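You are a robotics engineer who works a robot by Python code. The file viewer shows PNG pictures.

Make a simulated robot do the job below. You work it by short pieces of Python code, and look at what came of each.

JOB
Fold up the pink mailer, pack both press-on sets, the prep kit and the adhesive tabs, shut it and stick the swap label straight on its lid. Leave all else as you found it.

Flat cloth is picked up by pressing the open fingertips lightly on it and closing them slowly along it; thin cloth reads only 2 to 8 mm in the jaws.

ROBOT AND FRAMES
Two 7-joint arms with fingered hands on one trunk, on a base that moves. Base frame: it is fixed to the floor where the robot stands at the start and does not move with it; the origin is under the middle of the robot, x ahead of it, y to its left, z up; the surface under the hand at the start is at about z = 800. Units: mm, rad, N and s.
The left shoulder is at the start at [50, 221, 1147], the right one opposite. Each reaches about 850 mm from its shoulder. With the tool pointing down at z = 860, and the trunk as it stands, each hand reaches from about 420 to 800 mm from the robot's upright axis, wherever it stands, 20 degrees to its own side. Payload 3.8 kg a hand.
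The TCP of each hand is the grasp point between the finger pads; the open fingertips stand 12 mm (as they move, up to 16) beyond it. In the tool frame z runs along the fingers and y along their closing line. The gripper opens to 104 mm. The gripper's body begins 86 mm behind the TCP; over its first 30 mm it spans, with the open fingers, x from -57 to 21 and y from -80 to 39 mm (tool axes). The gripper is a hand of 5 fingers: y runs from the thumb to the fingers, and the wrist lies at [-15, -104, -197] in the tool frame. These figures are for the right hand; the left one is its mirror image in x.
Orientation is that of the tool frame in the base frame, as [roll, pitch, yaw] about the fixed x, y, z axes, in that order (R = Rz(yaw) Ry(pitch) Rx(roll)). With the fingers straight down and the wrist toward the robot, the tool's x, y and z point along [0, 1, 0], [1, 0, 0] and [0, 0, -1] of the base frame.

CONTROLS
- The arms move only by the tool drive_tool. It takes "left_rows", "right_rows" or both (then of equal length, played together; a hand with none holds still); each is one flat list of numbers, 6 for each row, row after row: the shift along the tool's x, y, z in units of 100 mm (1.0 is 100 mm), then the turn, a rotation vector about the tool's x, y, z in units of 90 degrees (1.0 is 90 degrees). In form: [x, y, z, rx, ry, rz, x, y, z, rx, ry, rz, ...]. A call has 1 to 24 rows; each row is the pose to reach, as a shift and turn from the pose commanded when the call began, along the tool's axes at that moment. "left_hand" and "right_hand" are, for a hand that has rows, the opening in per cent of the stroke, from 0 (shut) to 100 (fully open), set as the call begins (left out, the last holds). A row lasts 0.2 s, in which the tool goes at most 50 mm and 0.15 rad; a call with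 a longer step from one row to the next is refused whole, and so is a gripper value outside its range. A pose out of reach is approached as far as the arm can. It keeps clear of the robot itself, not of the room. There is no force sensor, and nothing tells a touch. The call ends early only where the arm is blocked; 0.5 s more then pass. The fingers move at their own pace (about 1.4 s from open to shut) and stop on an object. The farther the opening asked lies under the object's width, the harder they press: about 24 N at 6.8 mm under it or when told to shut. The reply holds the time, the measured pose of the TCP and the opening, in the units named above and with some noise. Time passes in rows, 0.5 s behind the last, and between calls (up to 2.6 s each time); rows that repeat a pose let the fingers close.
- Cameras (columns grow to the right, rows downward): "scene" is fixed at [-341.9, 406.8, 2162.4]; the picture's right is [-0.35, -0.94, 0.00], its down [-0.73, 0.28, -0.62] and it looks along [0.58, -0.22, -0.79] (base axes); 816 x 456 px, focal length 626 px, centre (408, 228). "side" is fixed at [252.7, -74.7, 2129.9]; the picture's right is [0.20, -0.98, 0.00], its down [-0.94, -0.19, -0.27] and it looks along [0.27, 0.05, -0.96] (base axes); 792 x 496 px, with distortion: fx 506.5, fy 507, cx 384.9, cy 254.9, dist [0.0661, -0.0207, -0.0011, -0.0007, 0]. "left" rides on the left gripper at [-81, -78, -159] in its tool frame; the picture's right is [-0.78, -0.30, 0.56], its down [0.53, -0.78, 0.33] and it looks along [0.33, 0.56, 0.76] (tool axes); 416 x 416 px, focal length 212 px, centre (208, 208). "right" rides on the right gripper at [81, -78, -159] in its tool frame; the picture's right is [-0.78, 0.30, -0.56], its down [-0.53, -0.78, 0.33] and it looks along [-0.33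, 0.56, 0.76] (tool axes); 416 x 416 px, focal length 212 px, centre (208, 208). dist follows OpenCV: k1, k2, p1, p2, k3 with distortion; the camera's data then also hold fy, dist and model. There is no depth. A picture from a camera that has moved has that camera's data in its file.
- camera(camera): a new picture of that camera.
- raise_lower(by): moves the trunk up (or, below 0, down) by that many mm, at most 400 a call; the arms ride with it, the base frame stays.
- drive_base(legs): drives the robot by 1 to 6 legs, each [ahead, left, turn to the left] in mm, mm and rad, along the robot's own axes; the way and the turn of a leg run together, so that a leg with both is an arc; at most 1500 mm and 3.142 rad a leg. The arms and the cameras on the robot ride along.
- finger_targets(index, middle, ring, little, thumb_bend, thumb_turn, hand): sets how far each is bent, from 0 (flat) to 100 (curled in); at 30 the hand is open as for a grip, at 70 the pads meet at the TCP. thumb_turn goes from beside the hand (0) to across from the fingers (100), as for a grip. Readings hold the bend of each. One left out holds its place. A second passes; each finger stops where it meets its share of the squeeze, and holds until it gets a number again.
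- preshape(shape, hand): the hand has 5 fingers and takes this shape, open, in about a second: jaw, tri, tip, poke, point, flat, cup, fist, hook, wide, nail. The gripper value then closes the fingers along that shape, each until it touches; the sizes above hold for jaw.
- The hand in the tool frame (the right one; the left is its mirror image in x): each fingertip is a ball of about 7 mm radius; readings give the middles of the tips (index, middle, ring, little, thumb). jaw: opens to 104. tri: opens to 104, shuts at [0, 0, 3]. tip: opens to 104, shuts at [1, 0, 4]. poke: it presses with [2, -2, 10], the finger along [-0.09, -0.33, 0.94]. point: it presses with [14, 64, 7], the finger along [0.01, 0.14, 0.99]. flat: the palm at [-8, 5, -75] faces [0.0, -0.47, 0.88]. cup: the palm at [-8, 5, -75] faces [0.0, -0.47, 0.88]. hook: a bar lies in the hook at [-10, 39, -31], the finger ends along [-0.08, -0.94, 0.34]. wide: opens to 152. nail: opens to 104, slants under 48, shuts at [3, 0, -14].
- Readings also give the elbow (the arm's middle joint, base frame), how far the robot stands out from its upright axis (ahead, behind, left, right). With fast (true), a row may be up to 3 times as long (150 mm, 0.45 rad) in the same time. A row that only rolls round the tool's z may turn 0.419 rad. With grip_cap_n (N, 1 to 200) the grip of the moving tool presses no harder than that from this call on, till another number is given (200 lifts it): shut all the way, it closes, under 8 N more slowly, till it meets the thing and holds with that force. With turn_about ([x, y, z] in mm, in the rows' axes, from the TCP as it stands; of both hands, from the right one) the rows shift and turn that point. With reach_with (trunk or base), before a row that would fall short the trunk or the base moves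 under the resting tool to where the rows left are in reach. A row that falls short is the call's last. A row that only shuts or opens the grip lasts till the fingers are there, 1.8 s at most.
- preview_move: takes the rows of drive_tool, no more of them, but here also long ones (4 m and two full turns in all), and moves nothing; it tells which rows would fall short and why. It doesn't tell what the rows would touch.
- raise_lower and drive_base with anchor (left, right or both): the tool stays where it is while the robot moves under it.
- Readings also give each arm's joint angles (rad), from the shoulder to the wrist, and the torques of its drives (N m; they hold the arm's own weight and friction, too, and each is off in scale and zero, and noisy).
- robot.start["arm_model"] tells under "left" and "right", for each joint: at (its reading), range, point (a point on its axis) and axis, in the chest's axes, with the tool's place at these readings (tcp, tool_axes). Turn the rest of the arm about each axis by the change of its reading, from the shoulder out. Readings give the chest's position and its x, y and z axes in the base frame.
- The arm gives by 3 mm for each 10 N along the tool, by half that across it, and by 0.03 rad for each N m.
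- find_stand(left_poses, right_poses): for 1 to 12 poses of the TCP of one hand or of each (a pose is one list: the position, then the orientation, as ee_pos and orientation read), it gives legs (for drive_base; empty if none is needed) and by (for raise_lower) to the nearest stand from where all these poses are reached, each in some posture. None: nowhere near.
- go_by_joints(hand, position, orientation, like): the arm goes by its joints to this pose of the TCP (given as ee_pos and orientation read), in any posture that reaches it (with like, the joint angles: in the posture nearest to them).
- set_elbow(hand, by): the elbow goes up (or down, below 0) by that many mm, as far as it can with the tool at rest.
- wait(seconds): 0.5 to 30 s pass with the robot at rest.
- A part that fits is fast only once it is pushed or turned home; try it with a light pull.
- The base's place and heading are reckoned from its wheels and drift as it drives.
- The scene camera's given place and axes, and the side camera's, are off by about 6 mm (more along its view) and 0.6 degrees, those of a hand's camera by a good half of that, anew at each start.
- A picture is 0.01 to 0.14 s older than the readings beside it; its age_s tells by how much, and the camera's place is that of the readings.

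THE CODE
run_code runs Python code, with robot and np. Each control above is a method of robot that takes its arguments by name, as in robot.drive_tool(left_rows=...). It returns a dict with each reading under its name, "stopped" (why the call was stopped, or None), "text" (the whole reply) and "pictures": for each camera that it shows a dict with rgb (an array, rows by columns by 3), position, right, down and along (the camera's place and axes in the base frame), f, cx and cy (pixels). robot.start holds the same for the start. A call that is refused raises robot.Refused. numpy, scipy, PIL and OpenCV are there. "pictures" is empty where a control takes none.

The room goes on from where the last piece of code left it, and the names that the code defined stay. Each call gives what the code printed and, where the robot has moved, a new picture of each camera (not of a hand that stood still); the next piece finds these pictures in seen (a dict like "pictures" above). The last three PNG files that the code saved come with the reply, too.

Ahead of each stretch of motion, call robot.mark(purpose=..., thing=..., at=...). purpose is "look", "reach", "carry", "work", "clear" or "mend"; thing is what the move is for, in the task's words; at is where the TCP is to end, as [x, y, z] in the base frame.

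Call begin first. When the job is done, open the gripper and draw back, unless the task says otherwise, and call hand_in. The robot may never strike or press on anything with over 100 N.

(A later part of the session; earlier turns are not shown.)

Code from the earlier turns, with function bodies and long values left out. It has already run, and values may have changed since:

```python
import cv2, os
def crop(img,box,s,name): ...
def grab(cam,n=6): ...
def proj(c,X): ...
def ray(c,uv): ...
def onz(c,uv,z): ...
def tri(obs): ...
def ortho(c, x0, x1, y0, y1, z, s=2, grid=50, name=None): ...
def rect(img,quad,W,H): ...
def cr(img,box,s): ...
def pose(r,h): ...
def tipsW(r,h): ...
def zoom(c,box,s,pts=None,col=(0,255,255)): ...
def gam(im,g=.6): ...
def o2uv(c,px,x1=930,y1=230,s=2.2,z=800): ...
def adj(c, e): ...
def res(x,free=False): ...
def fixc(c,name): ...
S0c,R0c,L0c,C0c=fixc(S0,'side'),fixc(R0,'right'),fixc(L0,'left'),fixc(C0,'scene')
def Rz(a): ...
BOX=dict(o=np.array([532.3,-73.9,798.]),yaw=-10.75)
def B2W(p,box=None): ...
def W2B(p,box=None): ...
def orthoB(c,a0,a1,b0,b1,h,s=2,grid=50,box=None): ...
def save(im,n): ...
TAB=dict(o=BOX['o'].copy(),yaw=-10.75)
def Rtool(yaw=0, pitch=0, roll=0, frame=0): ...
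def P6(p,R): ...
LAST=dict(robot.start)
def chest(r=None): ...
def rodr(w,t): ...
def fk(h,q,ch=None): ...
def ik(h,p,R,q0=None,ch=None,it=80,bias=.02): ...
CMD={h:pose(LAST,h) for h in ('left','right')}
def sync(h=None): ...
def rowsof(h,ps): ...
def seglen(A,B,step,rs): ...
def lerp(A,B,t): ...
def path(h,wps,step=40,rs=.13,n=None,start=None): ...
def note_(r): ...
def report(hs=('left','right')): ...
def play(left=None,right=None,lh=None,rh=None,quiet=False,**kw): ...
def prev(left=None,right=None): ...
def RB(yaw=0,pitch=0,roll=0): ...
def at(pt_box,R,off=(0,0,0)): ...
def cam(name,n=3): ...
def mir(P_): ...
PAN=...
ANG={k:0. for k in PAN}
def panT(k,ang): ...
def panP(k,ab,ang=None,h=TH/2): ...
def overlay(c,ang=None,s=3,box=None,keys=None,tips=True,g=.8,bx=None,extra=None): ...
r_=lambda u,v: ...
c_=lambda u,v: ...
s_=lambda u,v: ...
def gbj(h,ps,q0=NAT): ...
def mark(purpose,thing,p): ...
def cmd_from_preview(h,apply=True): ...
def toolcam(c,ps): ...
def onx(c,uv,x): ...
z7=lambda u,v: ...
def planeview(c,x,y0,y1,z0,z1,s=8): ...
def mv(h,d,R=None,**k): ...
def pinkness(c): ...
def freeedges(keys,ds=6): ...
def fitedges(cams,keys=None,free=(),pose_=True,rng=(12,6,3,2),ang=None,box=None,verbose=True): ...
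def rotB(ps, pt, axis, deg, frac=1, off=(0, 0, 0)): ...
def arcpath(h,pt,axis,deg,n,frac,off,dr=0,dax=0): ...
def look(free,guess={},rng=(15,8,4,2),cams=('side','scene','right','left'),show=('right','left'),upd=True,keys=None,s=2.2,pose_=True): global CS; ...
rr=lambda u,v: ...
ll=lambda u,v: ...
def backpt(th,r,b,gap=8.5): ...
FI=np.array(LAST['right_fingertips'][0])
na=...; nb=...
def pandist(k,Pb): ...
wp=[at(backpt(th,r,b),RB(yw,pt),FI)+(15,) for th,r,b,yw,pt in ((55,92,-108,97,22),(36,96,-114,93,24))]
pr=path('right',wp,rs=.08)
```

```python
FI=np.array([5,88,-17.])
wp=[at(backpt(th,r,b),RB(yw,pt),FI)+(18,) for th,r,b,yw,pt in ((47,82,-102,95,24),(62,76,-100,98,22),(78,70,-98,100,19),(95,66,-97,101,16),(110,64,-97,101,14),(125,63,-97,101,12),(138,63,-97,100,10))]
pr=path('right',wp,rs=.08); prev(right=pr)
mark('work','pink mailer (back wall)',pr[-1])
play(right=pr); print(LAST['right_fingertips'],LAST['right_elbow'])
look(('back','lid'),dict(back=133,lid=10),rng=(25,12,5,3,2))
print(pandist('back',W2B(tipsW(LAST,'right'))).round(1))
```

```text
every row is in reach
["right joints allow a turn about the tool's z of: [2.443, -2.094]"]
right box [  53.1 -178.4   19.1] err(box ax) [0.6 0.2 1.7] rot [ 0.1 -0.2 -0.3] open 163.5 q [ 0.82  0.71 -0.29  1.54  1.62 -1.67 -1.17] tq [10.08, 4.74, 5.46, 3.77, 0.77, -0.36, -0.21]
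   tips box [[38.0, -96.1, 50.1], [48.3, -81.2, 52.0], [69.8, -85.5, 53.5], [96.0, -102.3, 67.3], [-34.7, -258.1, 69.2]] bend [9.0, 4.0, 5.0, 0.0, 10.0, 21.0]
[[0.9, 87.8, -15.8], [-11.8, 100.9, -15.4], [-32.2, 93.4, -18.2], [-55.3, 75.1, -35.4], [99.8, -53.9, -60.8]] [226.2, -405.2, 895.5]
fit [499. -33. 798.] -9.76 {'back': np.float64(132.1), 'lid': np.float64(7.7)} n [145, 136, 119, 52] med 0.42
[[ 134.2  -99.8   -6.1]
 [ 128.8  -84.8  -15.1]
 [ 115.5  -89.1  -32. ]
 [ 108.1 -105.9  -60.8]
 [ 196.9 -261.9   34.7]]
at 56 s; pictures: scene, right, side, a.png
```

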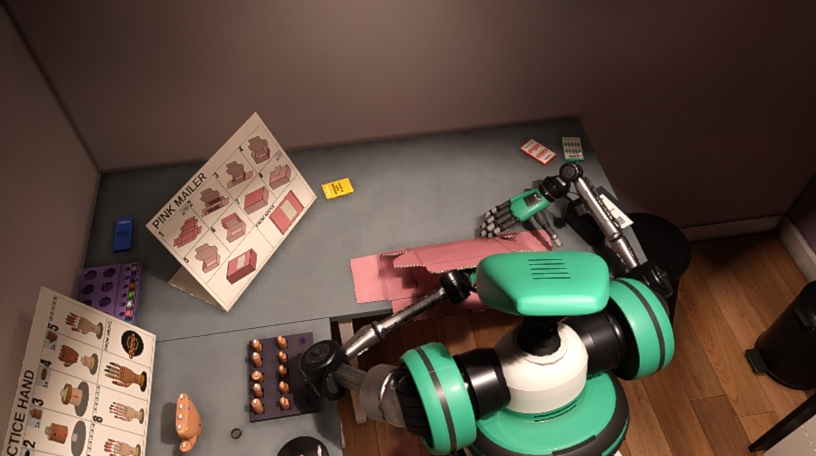

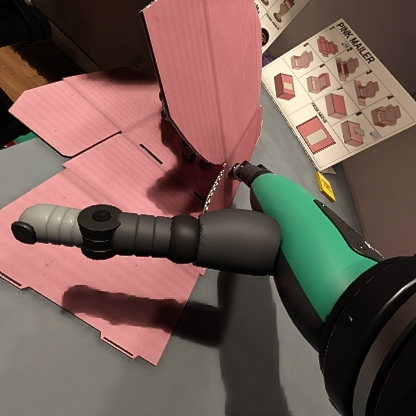

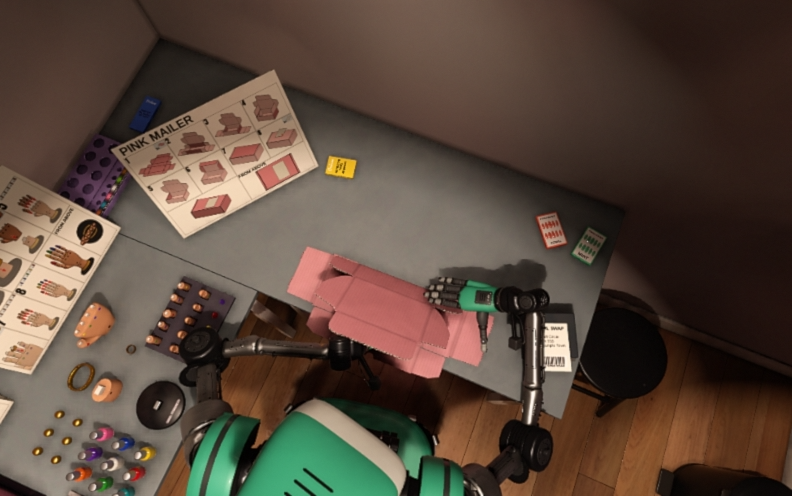

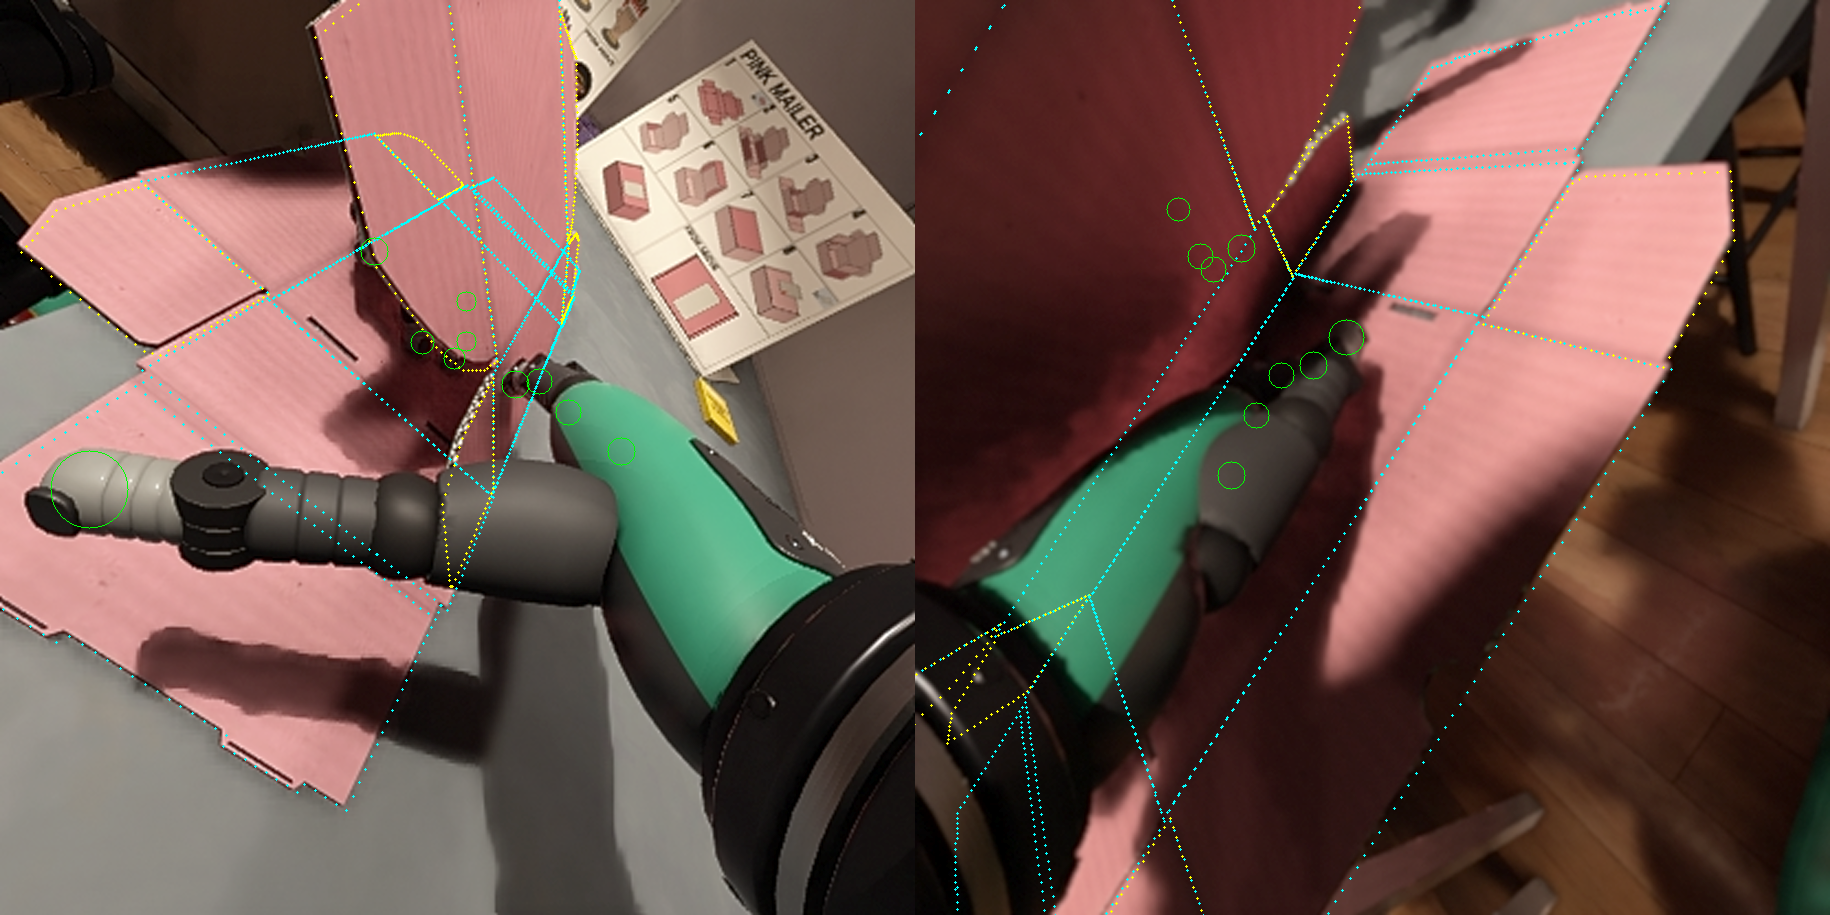

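```python
def simpath(h,ps,q0=None,ch=None):
    q=np.array(q0 if q0 is not None else LAST[h+'_joint angles'],float); out=[]
    for p,R in ps:
        q,e,er,pts=ik(h,np.asarray(p),R,q0=q,ch=ch,it=12,bias=0); out.append((q,e,er,pts))
    return out
o=simpath('right',pr,q0=[1.22,0.48,-0.33,0.66,1.6,-1.66,-1.57]); print(o[-1][0].round(2),o[-1][3][3].round(0),'true',LAST['right_joint angles'],LAST['right_elbow'])
FM=np.array(LAST['left_fingertips'][1]); print(FM, W2B(tipsW(LAST,'left')).round(0))
for yw,a,b in ((-45,-20,207),(-70,0,207)):
    pl=path('left',[at((-8,-50,19),RB(-25),FM)+(10,),at((-25,90,22),RB((yw-25)/2),FM)+(40,),at((a,b,22),RB(yw),FM)+(40,)])
    o=simpath('left',pl); print(yw,[x[3][3].round(0).tolist() for x in o[::2]],o[-1][3][3].round(0),o[-1][3][5].round(0),o[-1][0].round(2))
# heights of things on the side table
for nm,s,c in (('palm top',(-375,752),(-330,728)),):
    print(nm,tri([(S0c,proj(S0c,B2W((*s,0),TAB))),(C0c,proj(C0c,B2W((*c,0),TAB)))]))
for nm,s in (('wristpiece',(-510,600)),('disc',(-490,465)),('bottle',(-600,560)),('bottle',(-600,435))): print(nm,B2W((*s,0),TAB).round(0))
```

```text
[ 0.82  0.7  -0.28  1.54  1.61 -1.68 -1.17] [ 226. -403.  893.] true [0.824, 0.709, -0.29, 1.541, 1.616, -1.67, -1.166] [226.2, -405.2, 895.5]
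[ 10.7 102.5 -16.3] [[ -8. -70.  10.]
 [ 12. -58.   9.]
 [ 12. -34.   9.]
 [ -4.  -4.  14.]
 [-54. -80.  37.]]
-45 [[283.0, 360.0, 912.0], [285.0, 358.0, 913.0], [250.0, 418.0, 936.0], [191.0, 478.0, 983.0], [142.0, 505.0, 1027.0], [118.0, 512.0, 1050.0]] [ 118.  512. 1050.] [ 398.  346. 1001.] [ 1.05  1.51 -1.01  2.14  1.7  -0.83 -0.45]
-70 [[283.0, 360.0, 912.0], [285.0, 358.0, 913.0], [251.0, 420.0, 939.0], [197.0, 476.0, 984.0], [168.0, 495.0, 1011.0], [177.0, 491.0, 1009.0]] [ 191.  484. 1003.] [ 501.  376. 1001.] [ 1.17  1.19 -0.98  1.69  1.9  -1.23 -1.06]
palm top (array([301.15914034, 684.07167323, 882.63652867]), [array([-0.1, -0.1]), array([0.2, 0.1])])
wristpiece [143. 611. 798.]
disc [138. 474. 798.]
bottle [ 47. 588. 798.]
bottle [ 24. 465. 798.]
at 56 s; pictures: none, as the robot has not moved
```

```python
pl=path('left',[at((-8,-50,19),RB(-25),FM)+(10,),at((-25,90,22),RB(-47),FM)+(40,),at((0,212,24),RB(-70),FM)+(40,)])
pr=path('right',[at(backpt(147,63,-97),RB(100,9),FI)],n=3)
mark('reach','pink mailer (hold its left side)',at((0,212,6),RB(-70),FM))
play(pl,pr,quiet=True)
pl=path('left',[at((0,212,7),RB(-70),FM)],step=6)
pr=path('right',[at(backpt(th,r,b),RB(yw,pt),FI)+(8,) for th,r,b,yw,pt in ((160,63,-97,99,8),(175,63,-97,98,6))])
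mark('work','pink mailer (back wall)',pr[-1])
play(pl,pr); print(LAST['right_fingertips'],LAST['right_elbow'],LAST['left_elbow'])
look(('back','lid'),dict(back=168,lid=12),rng=(15,8,5,3,2))
print(pandist('back',W2B(tipsW(LAST,'right'))).round(1))
```

```text
["left joints allow a turn about the tool's z of: [2.269, -3.491]", "right joints allow a turn about the tool's z of: [2.443, -2.094]"]
["left joints allow a turn about the tool's z of: [2.269, -3.491]", "right joints allow a turn about the tool's z of: [2.443, -2.269]"]
left box [-44.2 305.2  -5.6] err(box ax) [0.9 0.5 3.7] rot [-1.2 -0.9  0.3] open 40.5 q [ 1.1   1.2  -0.94  1.67  1.91 -1.21 -1.11] tq [6.95, 6.58, 3.06, 2.01, -0.38, -0.27, 0.24]
   tips box [[-22.6, 222.4, 10.4], [1.4, 214.0, 12.7], [13.2, 236.7, 8.7], [23.1, 265.5, 19.1], [-64.1, 237.9, 42.2]] bend [10.0, 3.0, 11.0, 21.0, 73.0, 6.0]
right box [  29.9 -182.4  -11. ] err(box ax) [ 0.9 -1.2  0.1] rot [ 0.3 -0.1  0. ] open 161.1 q [ 0.69  0.75 -0.29  1.68  1.56 -1.59 -1.11] tq [10.55, 5.43, 6.99, 4.08, 0.98, 0.19, -0.02]
   tips box [[15.9, -99.2, 13.4], [27.3, -82.3, 14.3], [49.2, -88.0, 17.4], [74.8, -104.7, 32.5], [-60.5, -256.0, 43.4]] bend [10.0, 4.0, 5.0, 0.0, 10.0, 21.0]
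[[2.3, 86.5, -14.9], [-11.3, 101.7, -14.2], [-32.2, 93.4, -18.2], [-55.3, 75.1, -35.4], [99.8, -53.9, -60.8]] [199.3, -414.4, 883.5] [187.9, 484.1, 1000.9]
fit [499.3 -34.  798. ] -11.92 {'back': np.float64(168.6), 'lid': np.float64(10.7)} n [24, 44, 34, 3] med 0.46
[[ 130.7  -97.6   -0.5]
 [ 120.4  -80.2   -3.6]
 [  99.3  -85.1  -11. ]
 [  76.5 -100.8  -31. ]
 [ 205.7 -257.1  -16. ]]
at 61 s; pictures: scene, right, left, side, a.png
```

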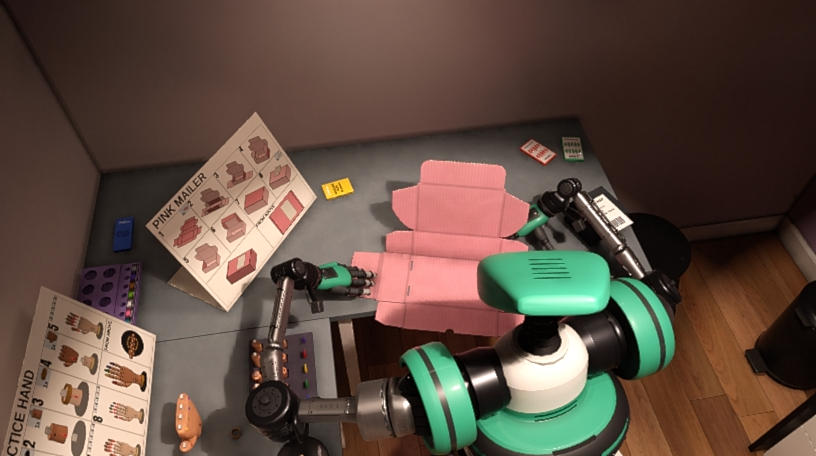

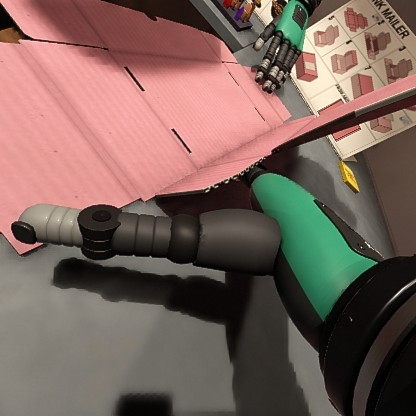

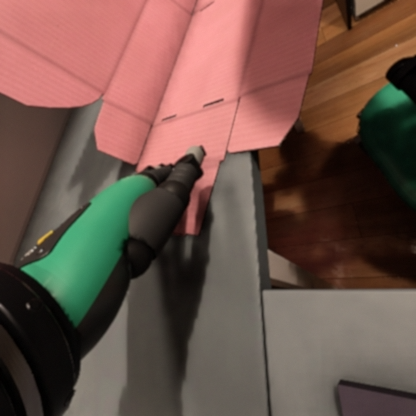

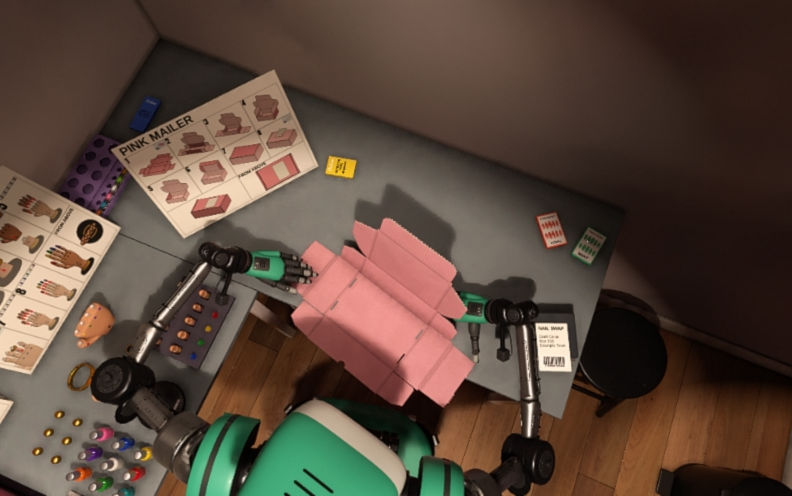

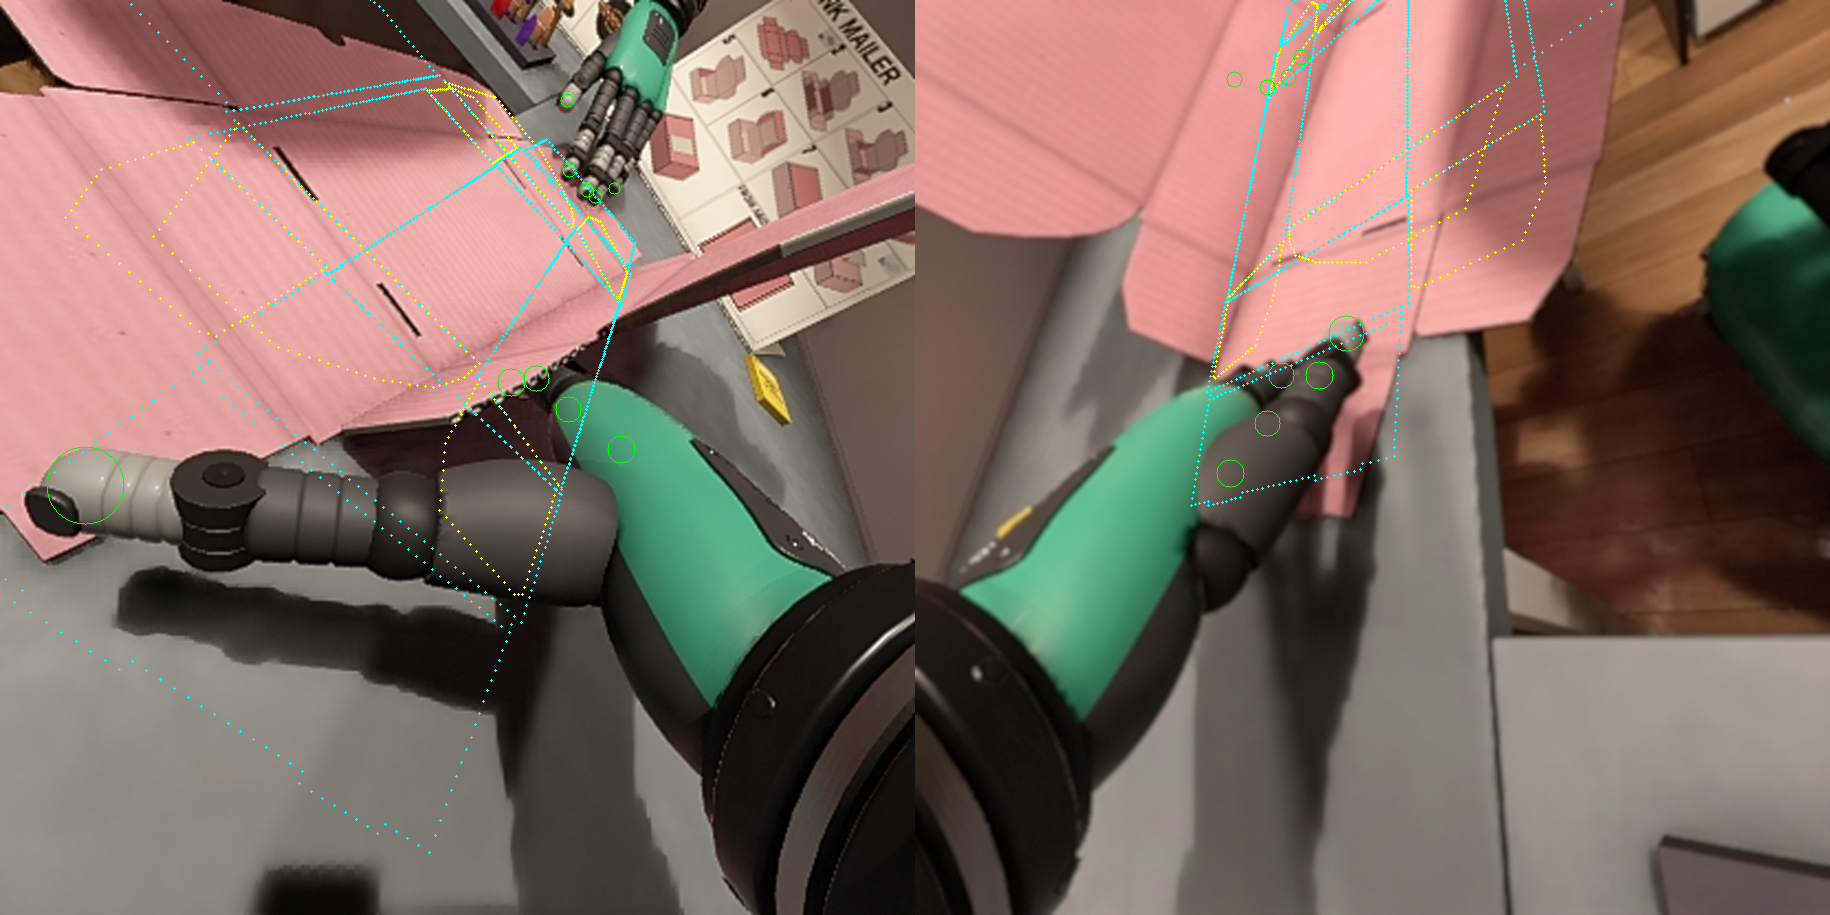

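```python
Sx=CS['side']; p1=onz(Sx,(336,306),799.7); p2=onz(Sx,(354,281),799.7); p3=onz(Sx,(405,357),799.7); p4=onz(Sx,(422,333),799.7)
o=(p1+p2+p3+p4)/4; d=(p2-p1+p4-p3); g=dict(o=np.array([o[0],o[1],798.]),yaw=np.degrees(np.arctan2(*( (p1+p2-p3-p4)[[0,1]]*[-1,1])))); print(g)
BOX.update(g)
nb,na=fitedges(list(CS.values()),free=('back','lid','flR','tuck','front','inR','outR'),ang={**ANG,'back':62,'lid':5},rng=(20,10,5,3,2)); BOX.update(nb); ANG.update(na)
save(np.hstack([overlay(CS['right'],s=2.2),overlay(CS['side'],s=3.52,box=(260,180,520,440))]),'a.png')
print(W2B(BOX['o'],TAB)); print(W2B(B2W([(-74,-118,0),(74,-118,0),(74,118,0),(-74,118,0)]),TAB).round(0)); report()
```

```text
{'o': array([454.68155524, -14.23159811, 798.        ]), 'yaw': np.float64(-25.473191056478946)}
fit [451.7  -6.6 798. ] -26.64 {'back': np.float64(65.1), 'lid': np.float64(6.7), 'flR': np.float64(16.4), 'tuck': np.float64(5.0), 'front': np.float64(1.4), 'inR': np.float64(13.5), 'outR': np.float64(6.0)} n [217, 218, 135, 59] med 0.43
[-91.77484823  51.03020804   0.        ]
[[-195.  -42.    0.]
 [ -53.  -83.    0.]
 [  12.  144.    0.]
 [-131.  185.    0.]]
left box [-76.8 276.9  -5.6] err(box ax) [0.8 0.8 3.7] rot [-1.2 -0.9  0.3] open 40.5 q [ 1.1   1.2  -0.94  1.67  1.91 -1.21 -1.11] tq [6.95, 6.58, 3.06, 2.01, -0.38, -0.27, 0.24]
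   tips box [[-32.1, 204.0, 10.4], [-6.7, 202.9, 12.7], [-1.9, 228.0, 8.7], [-0.9, 258.5, 19.1], [-76.3, 206.8, 42.2]] bend [10.0, 3.0, 11.0, 21.0, 73.0, 6.0]
right box [ 135.7 -168.1  -11. ] err(box ax) [ 1.2 -0.9  0.1] rot [ 0.3 -0.1  0. ] open 161.1 q [ 0.69  0.75 -0.29  1.68  1.56 -1.59 -1.11] tq [10.55, 5.43, 6.99, 4.08, 0.98, 0.19, -0.02]
   tips box [[98.1, -92.6, 13.4], [104.1, -73.1, 14.3], [126.7, -72.2, 17.4], [156.1, -80.7, 32.5], [70.5, -264.8, 43.4]] bend [10.0, 4.0, 5.0, 0.0, 10.0, 21.0]
at 61 s; pictures: a.png
```

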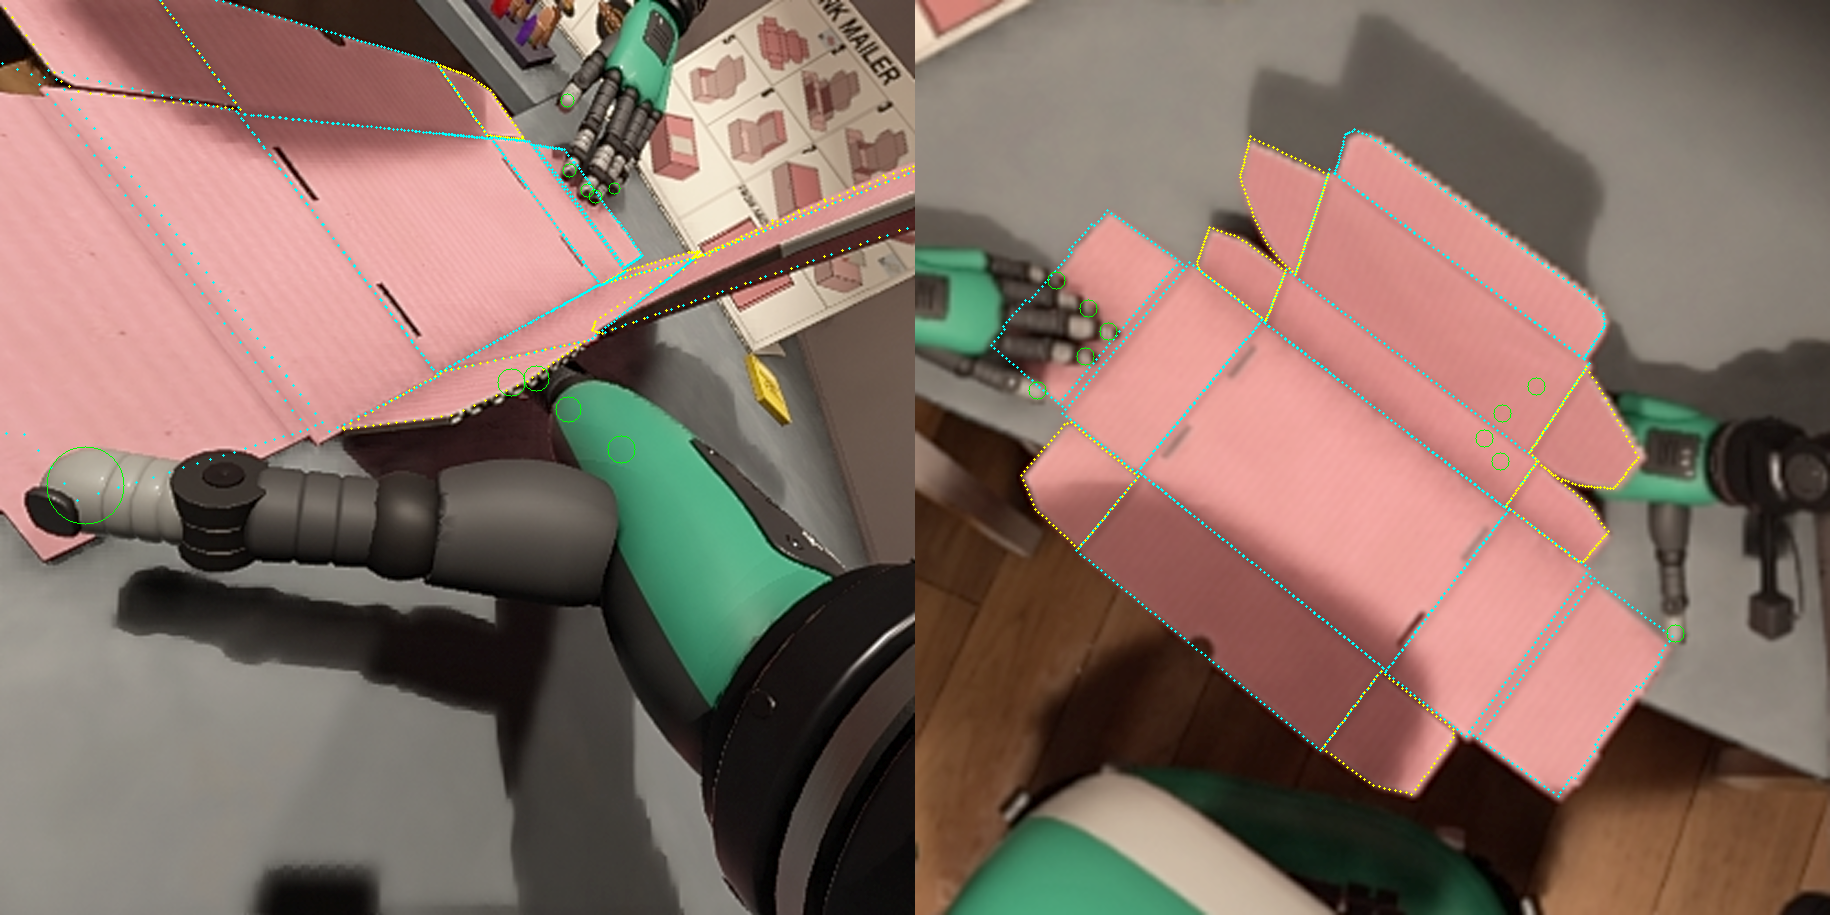

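```python
ANG.update(inR=0,outR=0,front=0,tuck=0,flR=12)
FM=np.array([10.7,102.5,-16.3]); Rh=RB(-30,6)
pl=path('left',[at((-5,200,32),RB(-55),FM)+(15,),at((15,60,36),RB(-38,4),FM)+(40,),at((22,-20,26),Rh,FM)+(35,),at((22,-20,7),Rh,FM)+(6,)])
pr=path('right',[at((125,-100,25),RB(108,12),FI)+(15,),at((140,-103,48),RB(100,20),FI)+(15,)])
for h,p in (('left',pl),('right',pr)):
    o=simpath(h,p); print(h,[x[3][3].round(0).tolist() for x in o[::3]],o[-1][3][3].round(0),o[-1][3][5].round(0),o[-1][0].round(2),max(x[1] for x in o))
prev(pl,pr)
mark('mend','pink mailer (slide it back on the table)',pl[-1])
play(pl,pr)
look(('back','lid'),rng=(8,5,3,2),show=('side',),s=1.5)
```

```text
left [[194.0, 481.0, 999.0], [178.0, 488.0, 1005.0], [191.0, 479.0, 988.0], [210.0, 457.0, 957.0]] [208. 456. 953.] [342. 156. 963.] [ 1.01  1.02 -1.15  2.35  0.89 -0.92  0.31] 3.8131724593878115e-13
right [[192.0, -416.0, 884.0], [161.0, -419.0, 871.0]] [ 161. -419.  871.] [ 480. -400.  950.] [ 0.5   0.75 -0.06  1.68  1.68 -1.41 -1.08] 3.26540580689313e-13
every row is in reach
["left joints allow a turn about the tool's z of: [3.665, -1.396]", "right joints allow a turn about the tool's z of: [2.443, -2.269]"]
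left box [-68.6  20.8 -15.1] err(box ax) [ 1.6 -0.   4.8] rot [-1.3 -1.4  0.1] open 41.9 q [ 1.    1.03 -1.13  2.37  0.88 -0.9   0.31] tq [4.8, 4.46, 0.72, 3.02, 0.02, -0.84, 0.23]
   tips box [[0.5, -24.9, 8.6], [22.4, -18.6, 14.6], [18.9, 5.6, 8.2], [5.8, 35.1, 16.2], [-45.8, -40.6, 38.9]] bend [10.0, 3.0, 10.0, 21.0, 73.0, 6.0]
right box [ 158.4 -178.8    2.4] err(box ax) [ 0.2 -1.   0.5] rot [-0.3 -0.2  0.1] open 161.0 q [ 0.51  0.75 -0.06  1.68  1.67 -1.42 -1.08] tq [9.26, 6.92, 6.87, 4.65, 1.01, 0.42, -0.05]
   tips box [[142.6, -104.1, 45.7], [153.4, -87.4, 50.3], [175.6, -92.7, 51.3], [202.3, -111.4, 61.4], [72.5, -266.5, 40.9]] bend [10.0, 4.0, 5.0, 0.0, 10.0, 21.0]
fit [451.1  -7.4 798. ] -26.86 {'back': np.float64(59.9), 'lid': np.float64(9.7)} n [192, 208, 55, 39] med 0.42
at 64 s; pictures: scene, right, left, side, a.png
```

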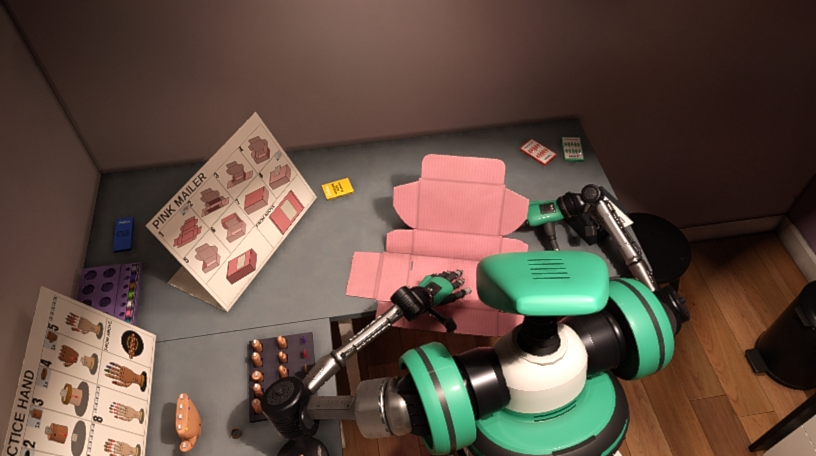

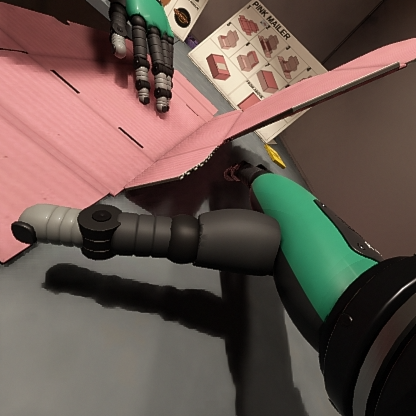

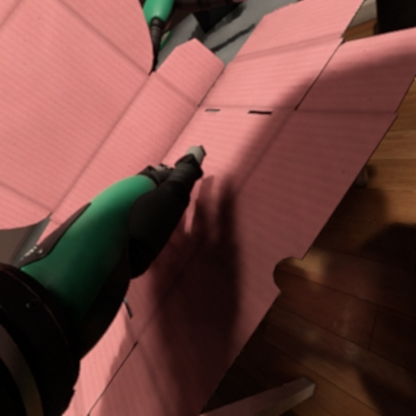

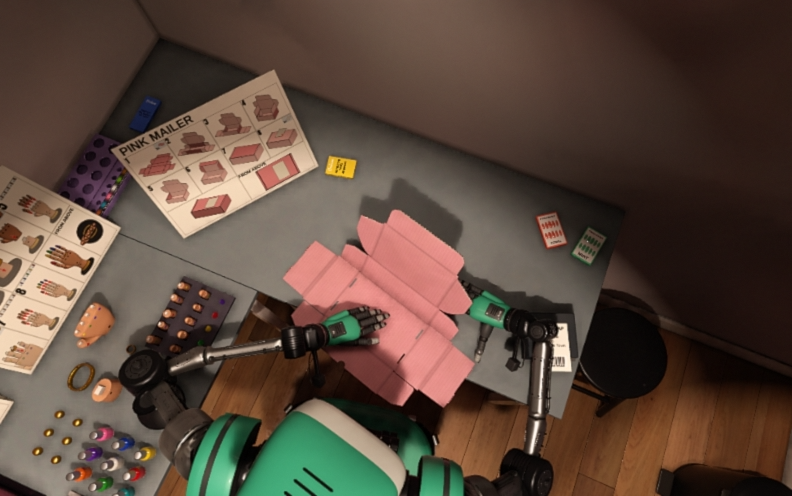

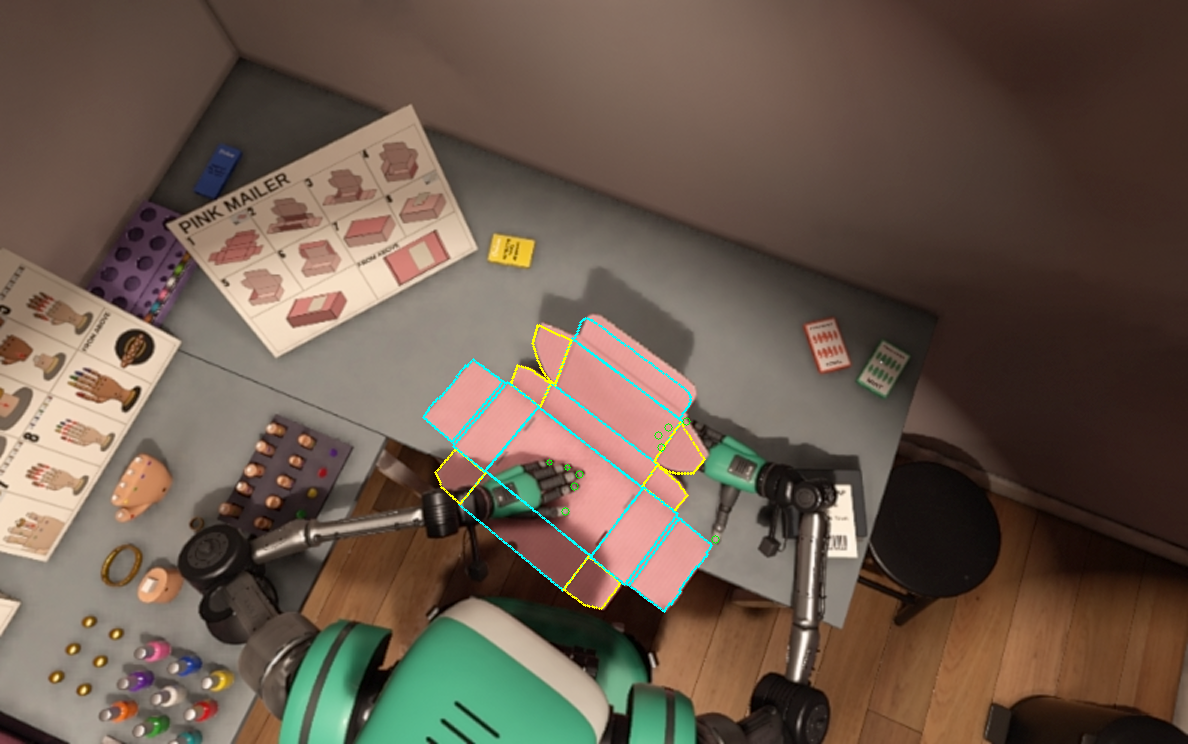

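```python
# obstacles as oriented boxes in the world: centre, yaw, half sizes
OBST={'stand':(np.array([487,-446,835.]),11.5,np.array([56,64,39.])),'label':(np.array([460,-450,868.]),12,np.array([60,42,6.]))}
def boxdist(P_,ob):
    c,yw,hs=ob; d=np.abs((np.atleast_2d(P_)-c)@Rz(yw))-hs; return np.linalg.norm(np.maximum(d,0),axis=1)+np.minimum(d.max(1),0)
def handspheres(h,ps,tips=None):
    p,R=ps; m=np.array([1 if h=='right' else -1,1,1]); tips=np.array(LAST[h+'_fingertips'] if tips is None else tips); S=[]
    for x in (8,-17,-42):
        for y,z in ((35,-68),(10,-82),(-15,-96),(-40,-110)): S.append((np.array([x,y,z])*m,15))
    for t in np.linspace(0,1,4): S.append((np.array([-15,-58,-135])*m*(1-t)+np.array([-15,-104,-197])*m*t,32+t*10))
    S.append((np.array([86,-86,-170])*m,22)); S.append((np.array([45,-82,-160])*m,10))
    for tp,b in zip(tips,([12,38,-64],[-11,40,-63],[-30,36,-66],[-48,28,-70],[15,-30,-85])):
        for t in np.linspace(0,1,5): S.append((tp*(1-t)+np.array(b)*m*t,8+2*t))
    return np.array([p+R@s[0] for s in S]),np.array([s[1] for s in S])
def armspheres(pts):
    sh,el,wr=pts[1],pts[3],pts[5]; C=[el]+[el+(wr-el)*t for t in np.linspace(.2,.9,8)]+[sh+(el-sh)*t for t in (.4,.6,.8)]
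    return np.array(C),np.array([52]+[34,32,28,26,26,26,28,30]+[40]*3)
def clear(h,ps,tips=None,ch=None,obst=None,q0=None):
    o=simpath(h,ps,q0=q0,ch=ch); best={}
    for i,(P_,x) in enumerate(zip(ps,o)):
        for part,(C,r) in (('hand',handspheres(h,P_,tips)),('arm',armspheres(x[3]))):
            for k,ob in (obst or OBST).items():
                d=(boxdist(C,ob)-r); 
                if d.min()<best.get((k,part),(1e9,))[0]: best[(k,part)]=(round(d.min()),i,int(d.argmin()))
    print(h,'n',len(ps),'ikerr',round(max(x[1] for x in o),1),'q',o[-1][0].round(2),'elbow',o[-1][3][3].round(0),'min elbow z',round(min(x[3][3][2] for x in o)),{k:v for k,v in best.items() if v[0]<45})
    return o
OBST['display']=(B2W((-277,495,21),TAB),-10.75,np.array([100,78,23.]))
OBST['sidetable']=(B2W((-640,690,15),TAB),-10.75,np.array([500,315,0.]))
OBST['sidethings']=(B2W((-600,620,42),TAB),-10.75,np.array([280,210,43.]))
def carrybox(nb,n,hs=('left','right')):
    out={h:[] for h in hs}
    for t in np.linspace(0,1,n+1)[1:]:
        b=dict(o=BOX['o']*(1-t)+nb['o']*t,yaw=BOX['yaw']*(1-t)+nb['yaw']*t)
        for h in hs: out[h].append((B2W(W2B(CMD[h][0]),b),Rz(b['yaw']-BOX['yaw'])@CMD[h][1]))
    return out
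tb=dict(o=B2W((-18,40,0),TAB),yaw=-8.)
cb=carrybox(tb,10)
clear('left',cb['left']); clear('right',cb['right']);
```

```text
left n 10 ikerr 0.0 q [ 1.03  0.72 -1.15  2.2   0.57 -1.18  0.68] elbow [254. 393. 910.] min elbow z 910 {('display', 'arm'): (17, 9, 0), ('sidethings', 'arm'): (-25, 9, 0)}
right n 10 ikerr 12.3 q [ 1.59  0.29 -0.49  0.05  1.48 -1.72 -1.88] elbow [ 360. -291. 1033.] min elbow z 873 {('stand', 'hand'): (14, 1, 13), ('label', 'hand'): (25, 0, 13), ('stand', 'arm'): (24, 2, 5), ('label', 'arm'): (23, 2, 4)}
at 64 s; pictures: none, as the robot has not moved
```

```python
del OBST['sidethings']
OBST['palm']=(B2W((-380,715,42),TAB),-10.75,np.array([60,45,45.])); OBST['wristpiece']=(B2W((-505,600,30),TAB),-10.75,np.array([35,35,32.]))
OBST['bottles']=(B2W((-700,490,38),TAB),-10.75,np.array([120,85,40.])); OBST['disc']=(B2W((-490,465,10),TAB),-10.75,np.array([58,58,14.]))
r=note_(robot.set_elbow(hand='right',by=70)); print(LAST['right_elbow'],r['stopped']); report(['right'])
cb=carrybox(tb,10); t_=BOX.copy(); BOX.update(tb); e=at(backpt(46,80,-102),RB(92,22),FI); BOX.update(t_)
pr=path('right',[e],n=8)
clear('right',pr)
mark('mend','pink mailer (slide it back on the table)',cb['left'][-1])
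play(cb['left'],pr)
BOX.update(tb); look(('back','lid'),dict(back=63,lid=7),rng=(30,15,8,3,2),show=('side',),s=1.5); print(W2B(BOX['o'],TAB)); report()
```

```text
[160.9, -470.1, 932.6] None
right box [ 159.4 -177.4    2.4] err(box ax) [ 0.2 -1.1  0.5] rot [-0.3 -0.2  0.1] open 161.0 q [ 0.62  1.05 -0.39  1.68  1.98 -1.15 -1.15] tq [8.89, 7.74, 9.16, 3.29, 1.01, 0.28, -0.1]
   tips box [[143.3, -102.8, 45.7], [154.0, -86.0, 50.3], [176.2, -91.3, 51.3], [203.1, -109.8, 61.4], [73.9, -265.5, 40.9]] bend [10.0, 4.0, 5.0, 0.0, 10.0, 21.0]
right n 8 ikerr 0.0 q [ 1.26  0.55 -0.62  0.74  1.83 -1.54 -1.52] elbow [ 310. -359.  956.] min elbow z 923 {('stand', 'hand'): (14, 1, 13), ('label', 'hand'): (25, 0, 14), ('stand', 'arm'): (37, 4, 4), ('label', 'arm'): (36, 4, 3)}
["left joints allow a turn about the tool's z of: [3.665, -1.047]", "right joints allow a turn about the tool's z of: [3.84, -0.175]"]
left box [  0.7   6.7 -14.3] err(box ax) [-0.2 -1.8  5.6] rot [-1.5 -1.6 -0.4] open 41.5 q [ 1.03  0.74 -1.15  2.22  0.56 -1.14  0.7 ] tq [7.36, 3.28, 1.07, 1.62, -0.04, -1.05, 0.38]
   tips box [[80.2, -15.2, 9.3], [99.4, -1.5, 15.8], [87.5, 18.5, 9.6], [66.6, 44.2, 16.7], [41.6, -43.7, 40.4]] bend [11.0, 3.0, 10.0, 21.0, 73.0, 6.0]
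right box [ 267.6 -109.8    4.7] err(box ax) [0.5 0.5 0.8] rot [-0.1  0.1 -0.1] open 161.0 q [ 1.26  0.55 -0.6   0.74  1.81 -1.55 -1.51] tq [15.81, 2.51, 5.41, 4.33, 1.15, -0.07, -0.08]
   tips box [[239.1, -40.8, 50.8], [246.7, -22.5, 55.8], [269.5, -23.7, 56.4], [299.4, -37.4, 65.5], [200.1, -213.2, 41.1]] bend [10.0, 4.0, 5.0, 0.0, 10.0, 21.0]
fit [520.1 -22.9 798. ] -9.18 {'back': np.float64(75.9), 'lid': np.float64(-13.3)} n [25, 37, 94, 4] med 0.48
[-21.47083149  47.80390824   0.        ]
left box [-68.   10.5 -14.3] err(box ax) [-0.8 -1.6  5.6] rot [-1.5 -1.6 -0.4] open 41.5 q [ 1.03  0.74 -1.15  2.22  0.56 -1.14  0.7 ] tq [7.36, 3.28, 1.07, 1.62, -0.04, -1.05, 0.38]
   tips box [[1.1, -34.5, 9.3], [23.6, -27.3, 15.8], [18.4, -4.6, 9.6], [6.2, 26.2, 16.7], [-44.3, -49.9, 40.4]] bend [11.0, 3.0, 10.0, 21.0, 73.0, 6.0]
right box [ 151.  -181.6    4.7] err(box ax) [0.6 0.3 0.8] rot [-0.1  0.1 -0.1] open 161.0 q [ 1.26  0.55 -0.6   0.74  1.81 -1.55 -1.51] tq [15.81, 2.51, 5.41, 4.33, 1.15, -0.07, -0.08]
   tips box [[144.7, -107.1, 50.8], [157.6, -92.1, 55.8], [178.9, -100.1, 56.4], [203.2, -122.3, 65.5], [55.3, -259.5, 41.1]] bend [10.0, 4.0, 5.0, 0.0, 10.0, 21.0]
at 69 s; pictures: scene, right, left, side, a.png
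```

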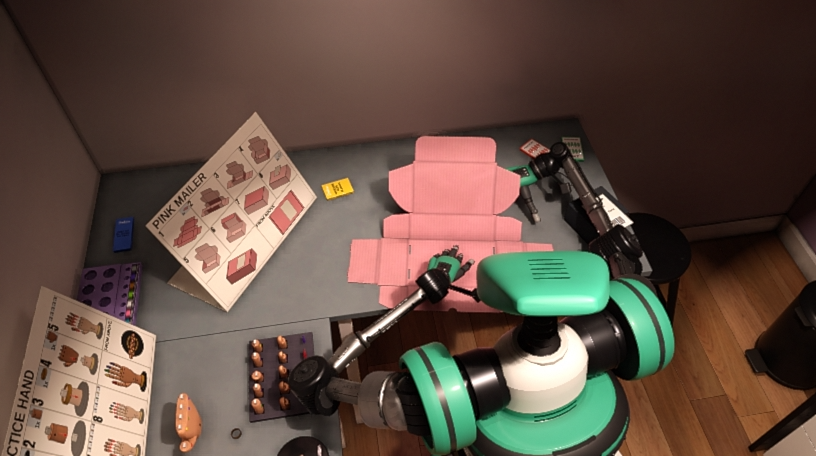

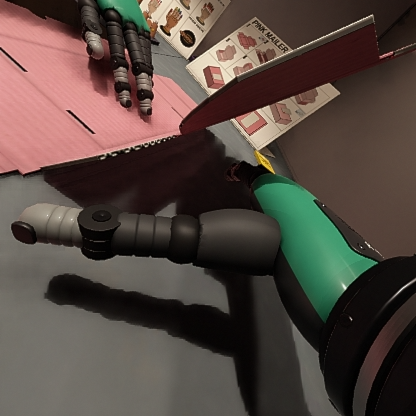

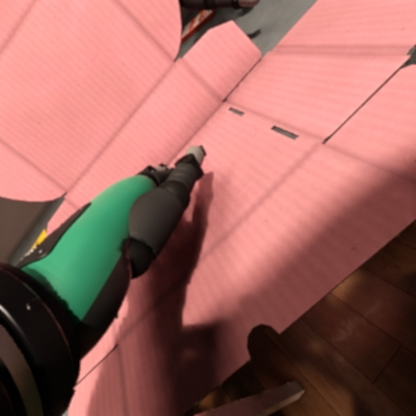

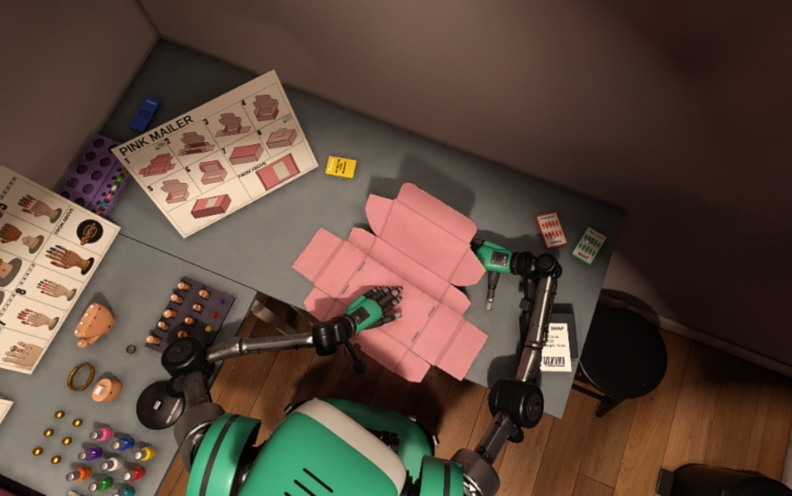

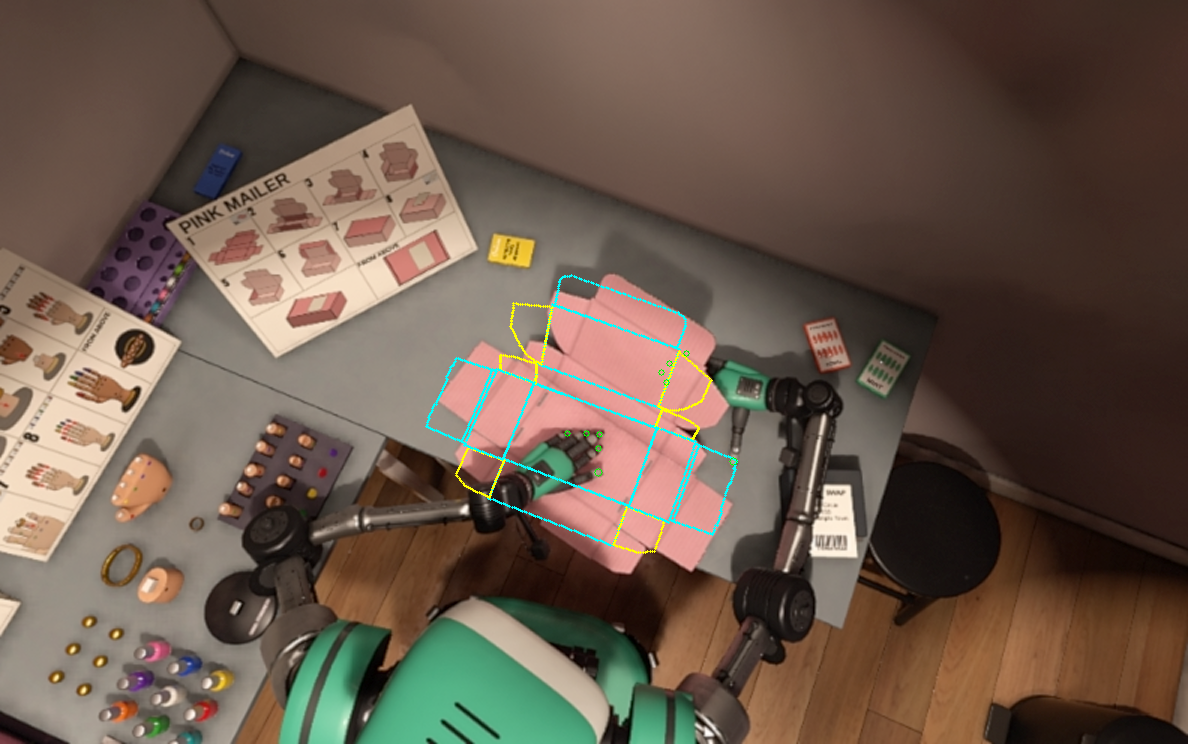

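```python
def mask_of(c,ang,box,sc=1):
    H,W=c['rgb'].shape[:2]; m=np.zeros((H,W),np.uint8)
    for k in PAN: cv2.fillPoly(m,[np.round((proj(c,B2W(panP(k,PAN[k][3],ang),box))-.5)*16).astype(np.int32)],1,shift=4)
    return m
def coarse(c,ang=None,span=(50,50,20)):
    from scipy.optimize import minimize
    ang=ang or ANG; I=c['rgb'].astype(float); pk=(pinkness(c)>.13)&(I[...,0]>120); polys=[panP(k,PAN[k][3],ang) for k in PAN]
    def f(x):
        b=dict(o=np.array([x[0],x[1],798.]),yaw=x[2]); m=np.zeros(pk.shape,np.uint8)
        for Q in polys: cv2.fillPoly(m,[np.round((proj(c,B2W(Q,b))-.5)*16).astype(np.int32)],1,shift=4)
        return -(pk&(m>0)).sum()
    x0=np.r_[BOX['o'][:2],BOX['yaw']]; best=min((minimize(f,x0+[0,0,d],method='Nelder-Mead',options=dict(initial_simplex=x0+[0,0,d]+np.vstack([np.zeros(3),np.diag([20,20,6])]),xatol=.5,fatol=2)) for d in (-span[2]/2,0,span[2]/2)),key=lambda s:s.fun)
    BOX.update(o=np.array([best.x[0],best.x[1],798.]),yaw=best.x[2]); print('coarse',best.x.round(1))
ANG.update(back=63,lid=7); coarse(CS['side'])
nb,na=fitedges(list(CS.values()),free=('back','lid'),rng=(10,5,3,2)); BOX.update(nb); ANG.update(na); print(W2B(BOX['o'],TAB)); report()
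print(W2B(B2W([(-74,-118,0),(74,-118,0),(74,118,0),(-74,118,0),(-147,-115,0),(-147,115,0),(-147,0,0)]),TAB).round(0))
save(np.hstack([overlay(CS['right'],s=2.2),overlay(CS['left'],s=2.2)]),'a.png')
```

```text
coarse [522.  -35.1 -21.9]
fit [510.  -28.4 798. ] -22.2 {'back': np.float64(58.6), 'lid': np.float64(1.6)} n [209, 218, 75, 58] med 0.5
[-30.40411109  40.50119569   0.        ]
left box [-61.3   3.9 -14.3] err(box ax) [-0.4 -1.8  5.6] rot [-1.5 -1.6 -0.4] open 41.5 q [ 1.03  0.74 -1.15  2.22  0.56 -1.14  0.7 ] tq [7.36, 3.28, 1.07, 1.62, -0.04, -1.05, 0.38]
   tips box [[16.2, -24.4, 9.3], [36.5, -12.3, 15.8], [26.2, 8.6, 9.6], [7.4, 35.8, 16.7], [-24.6, -49.7, 40.4]] bend [11.0, 3.0, 10.0, 21.0, 73.0, 6.0]
right box [ 195.3 -134.     4.7] err(box ax) [0.5 0.4 0.8] rot [-0.1  0.1 -0.1] open 161.0 q [ 1.26  0.55 -0.6   0.74  1.81 -1.55 -1.51] tq [15.81, 2.51, 5.41, 4.33, 1.15, -0.07, -0.08]
   tips box [[172.5, -62.9, 50.8], [181.5, -45.3, 55.8], [204.2, -48.3, 56.4], [232.9, -64.4, 65.5], [119.6, -231.5, 41.1]] bend [10.0, 4.0, 5.0, 0.0, 10.0, 21.0]
[[-126.  -60.    0.]
 [  19.  -90.    0.]
 [  66.  141.    0.]
 [ -80.  171.    0.]
 [-197.  -43.    0.]
 [-152.  182.    0.]
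 [-174.   70.    0.]]
at 69 s; pictures: a.png
```

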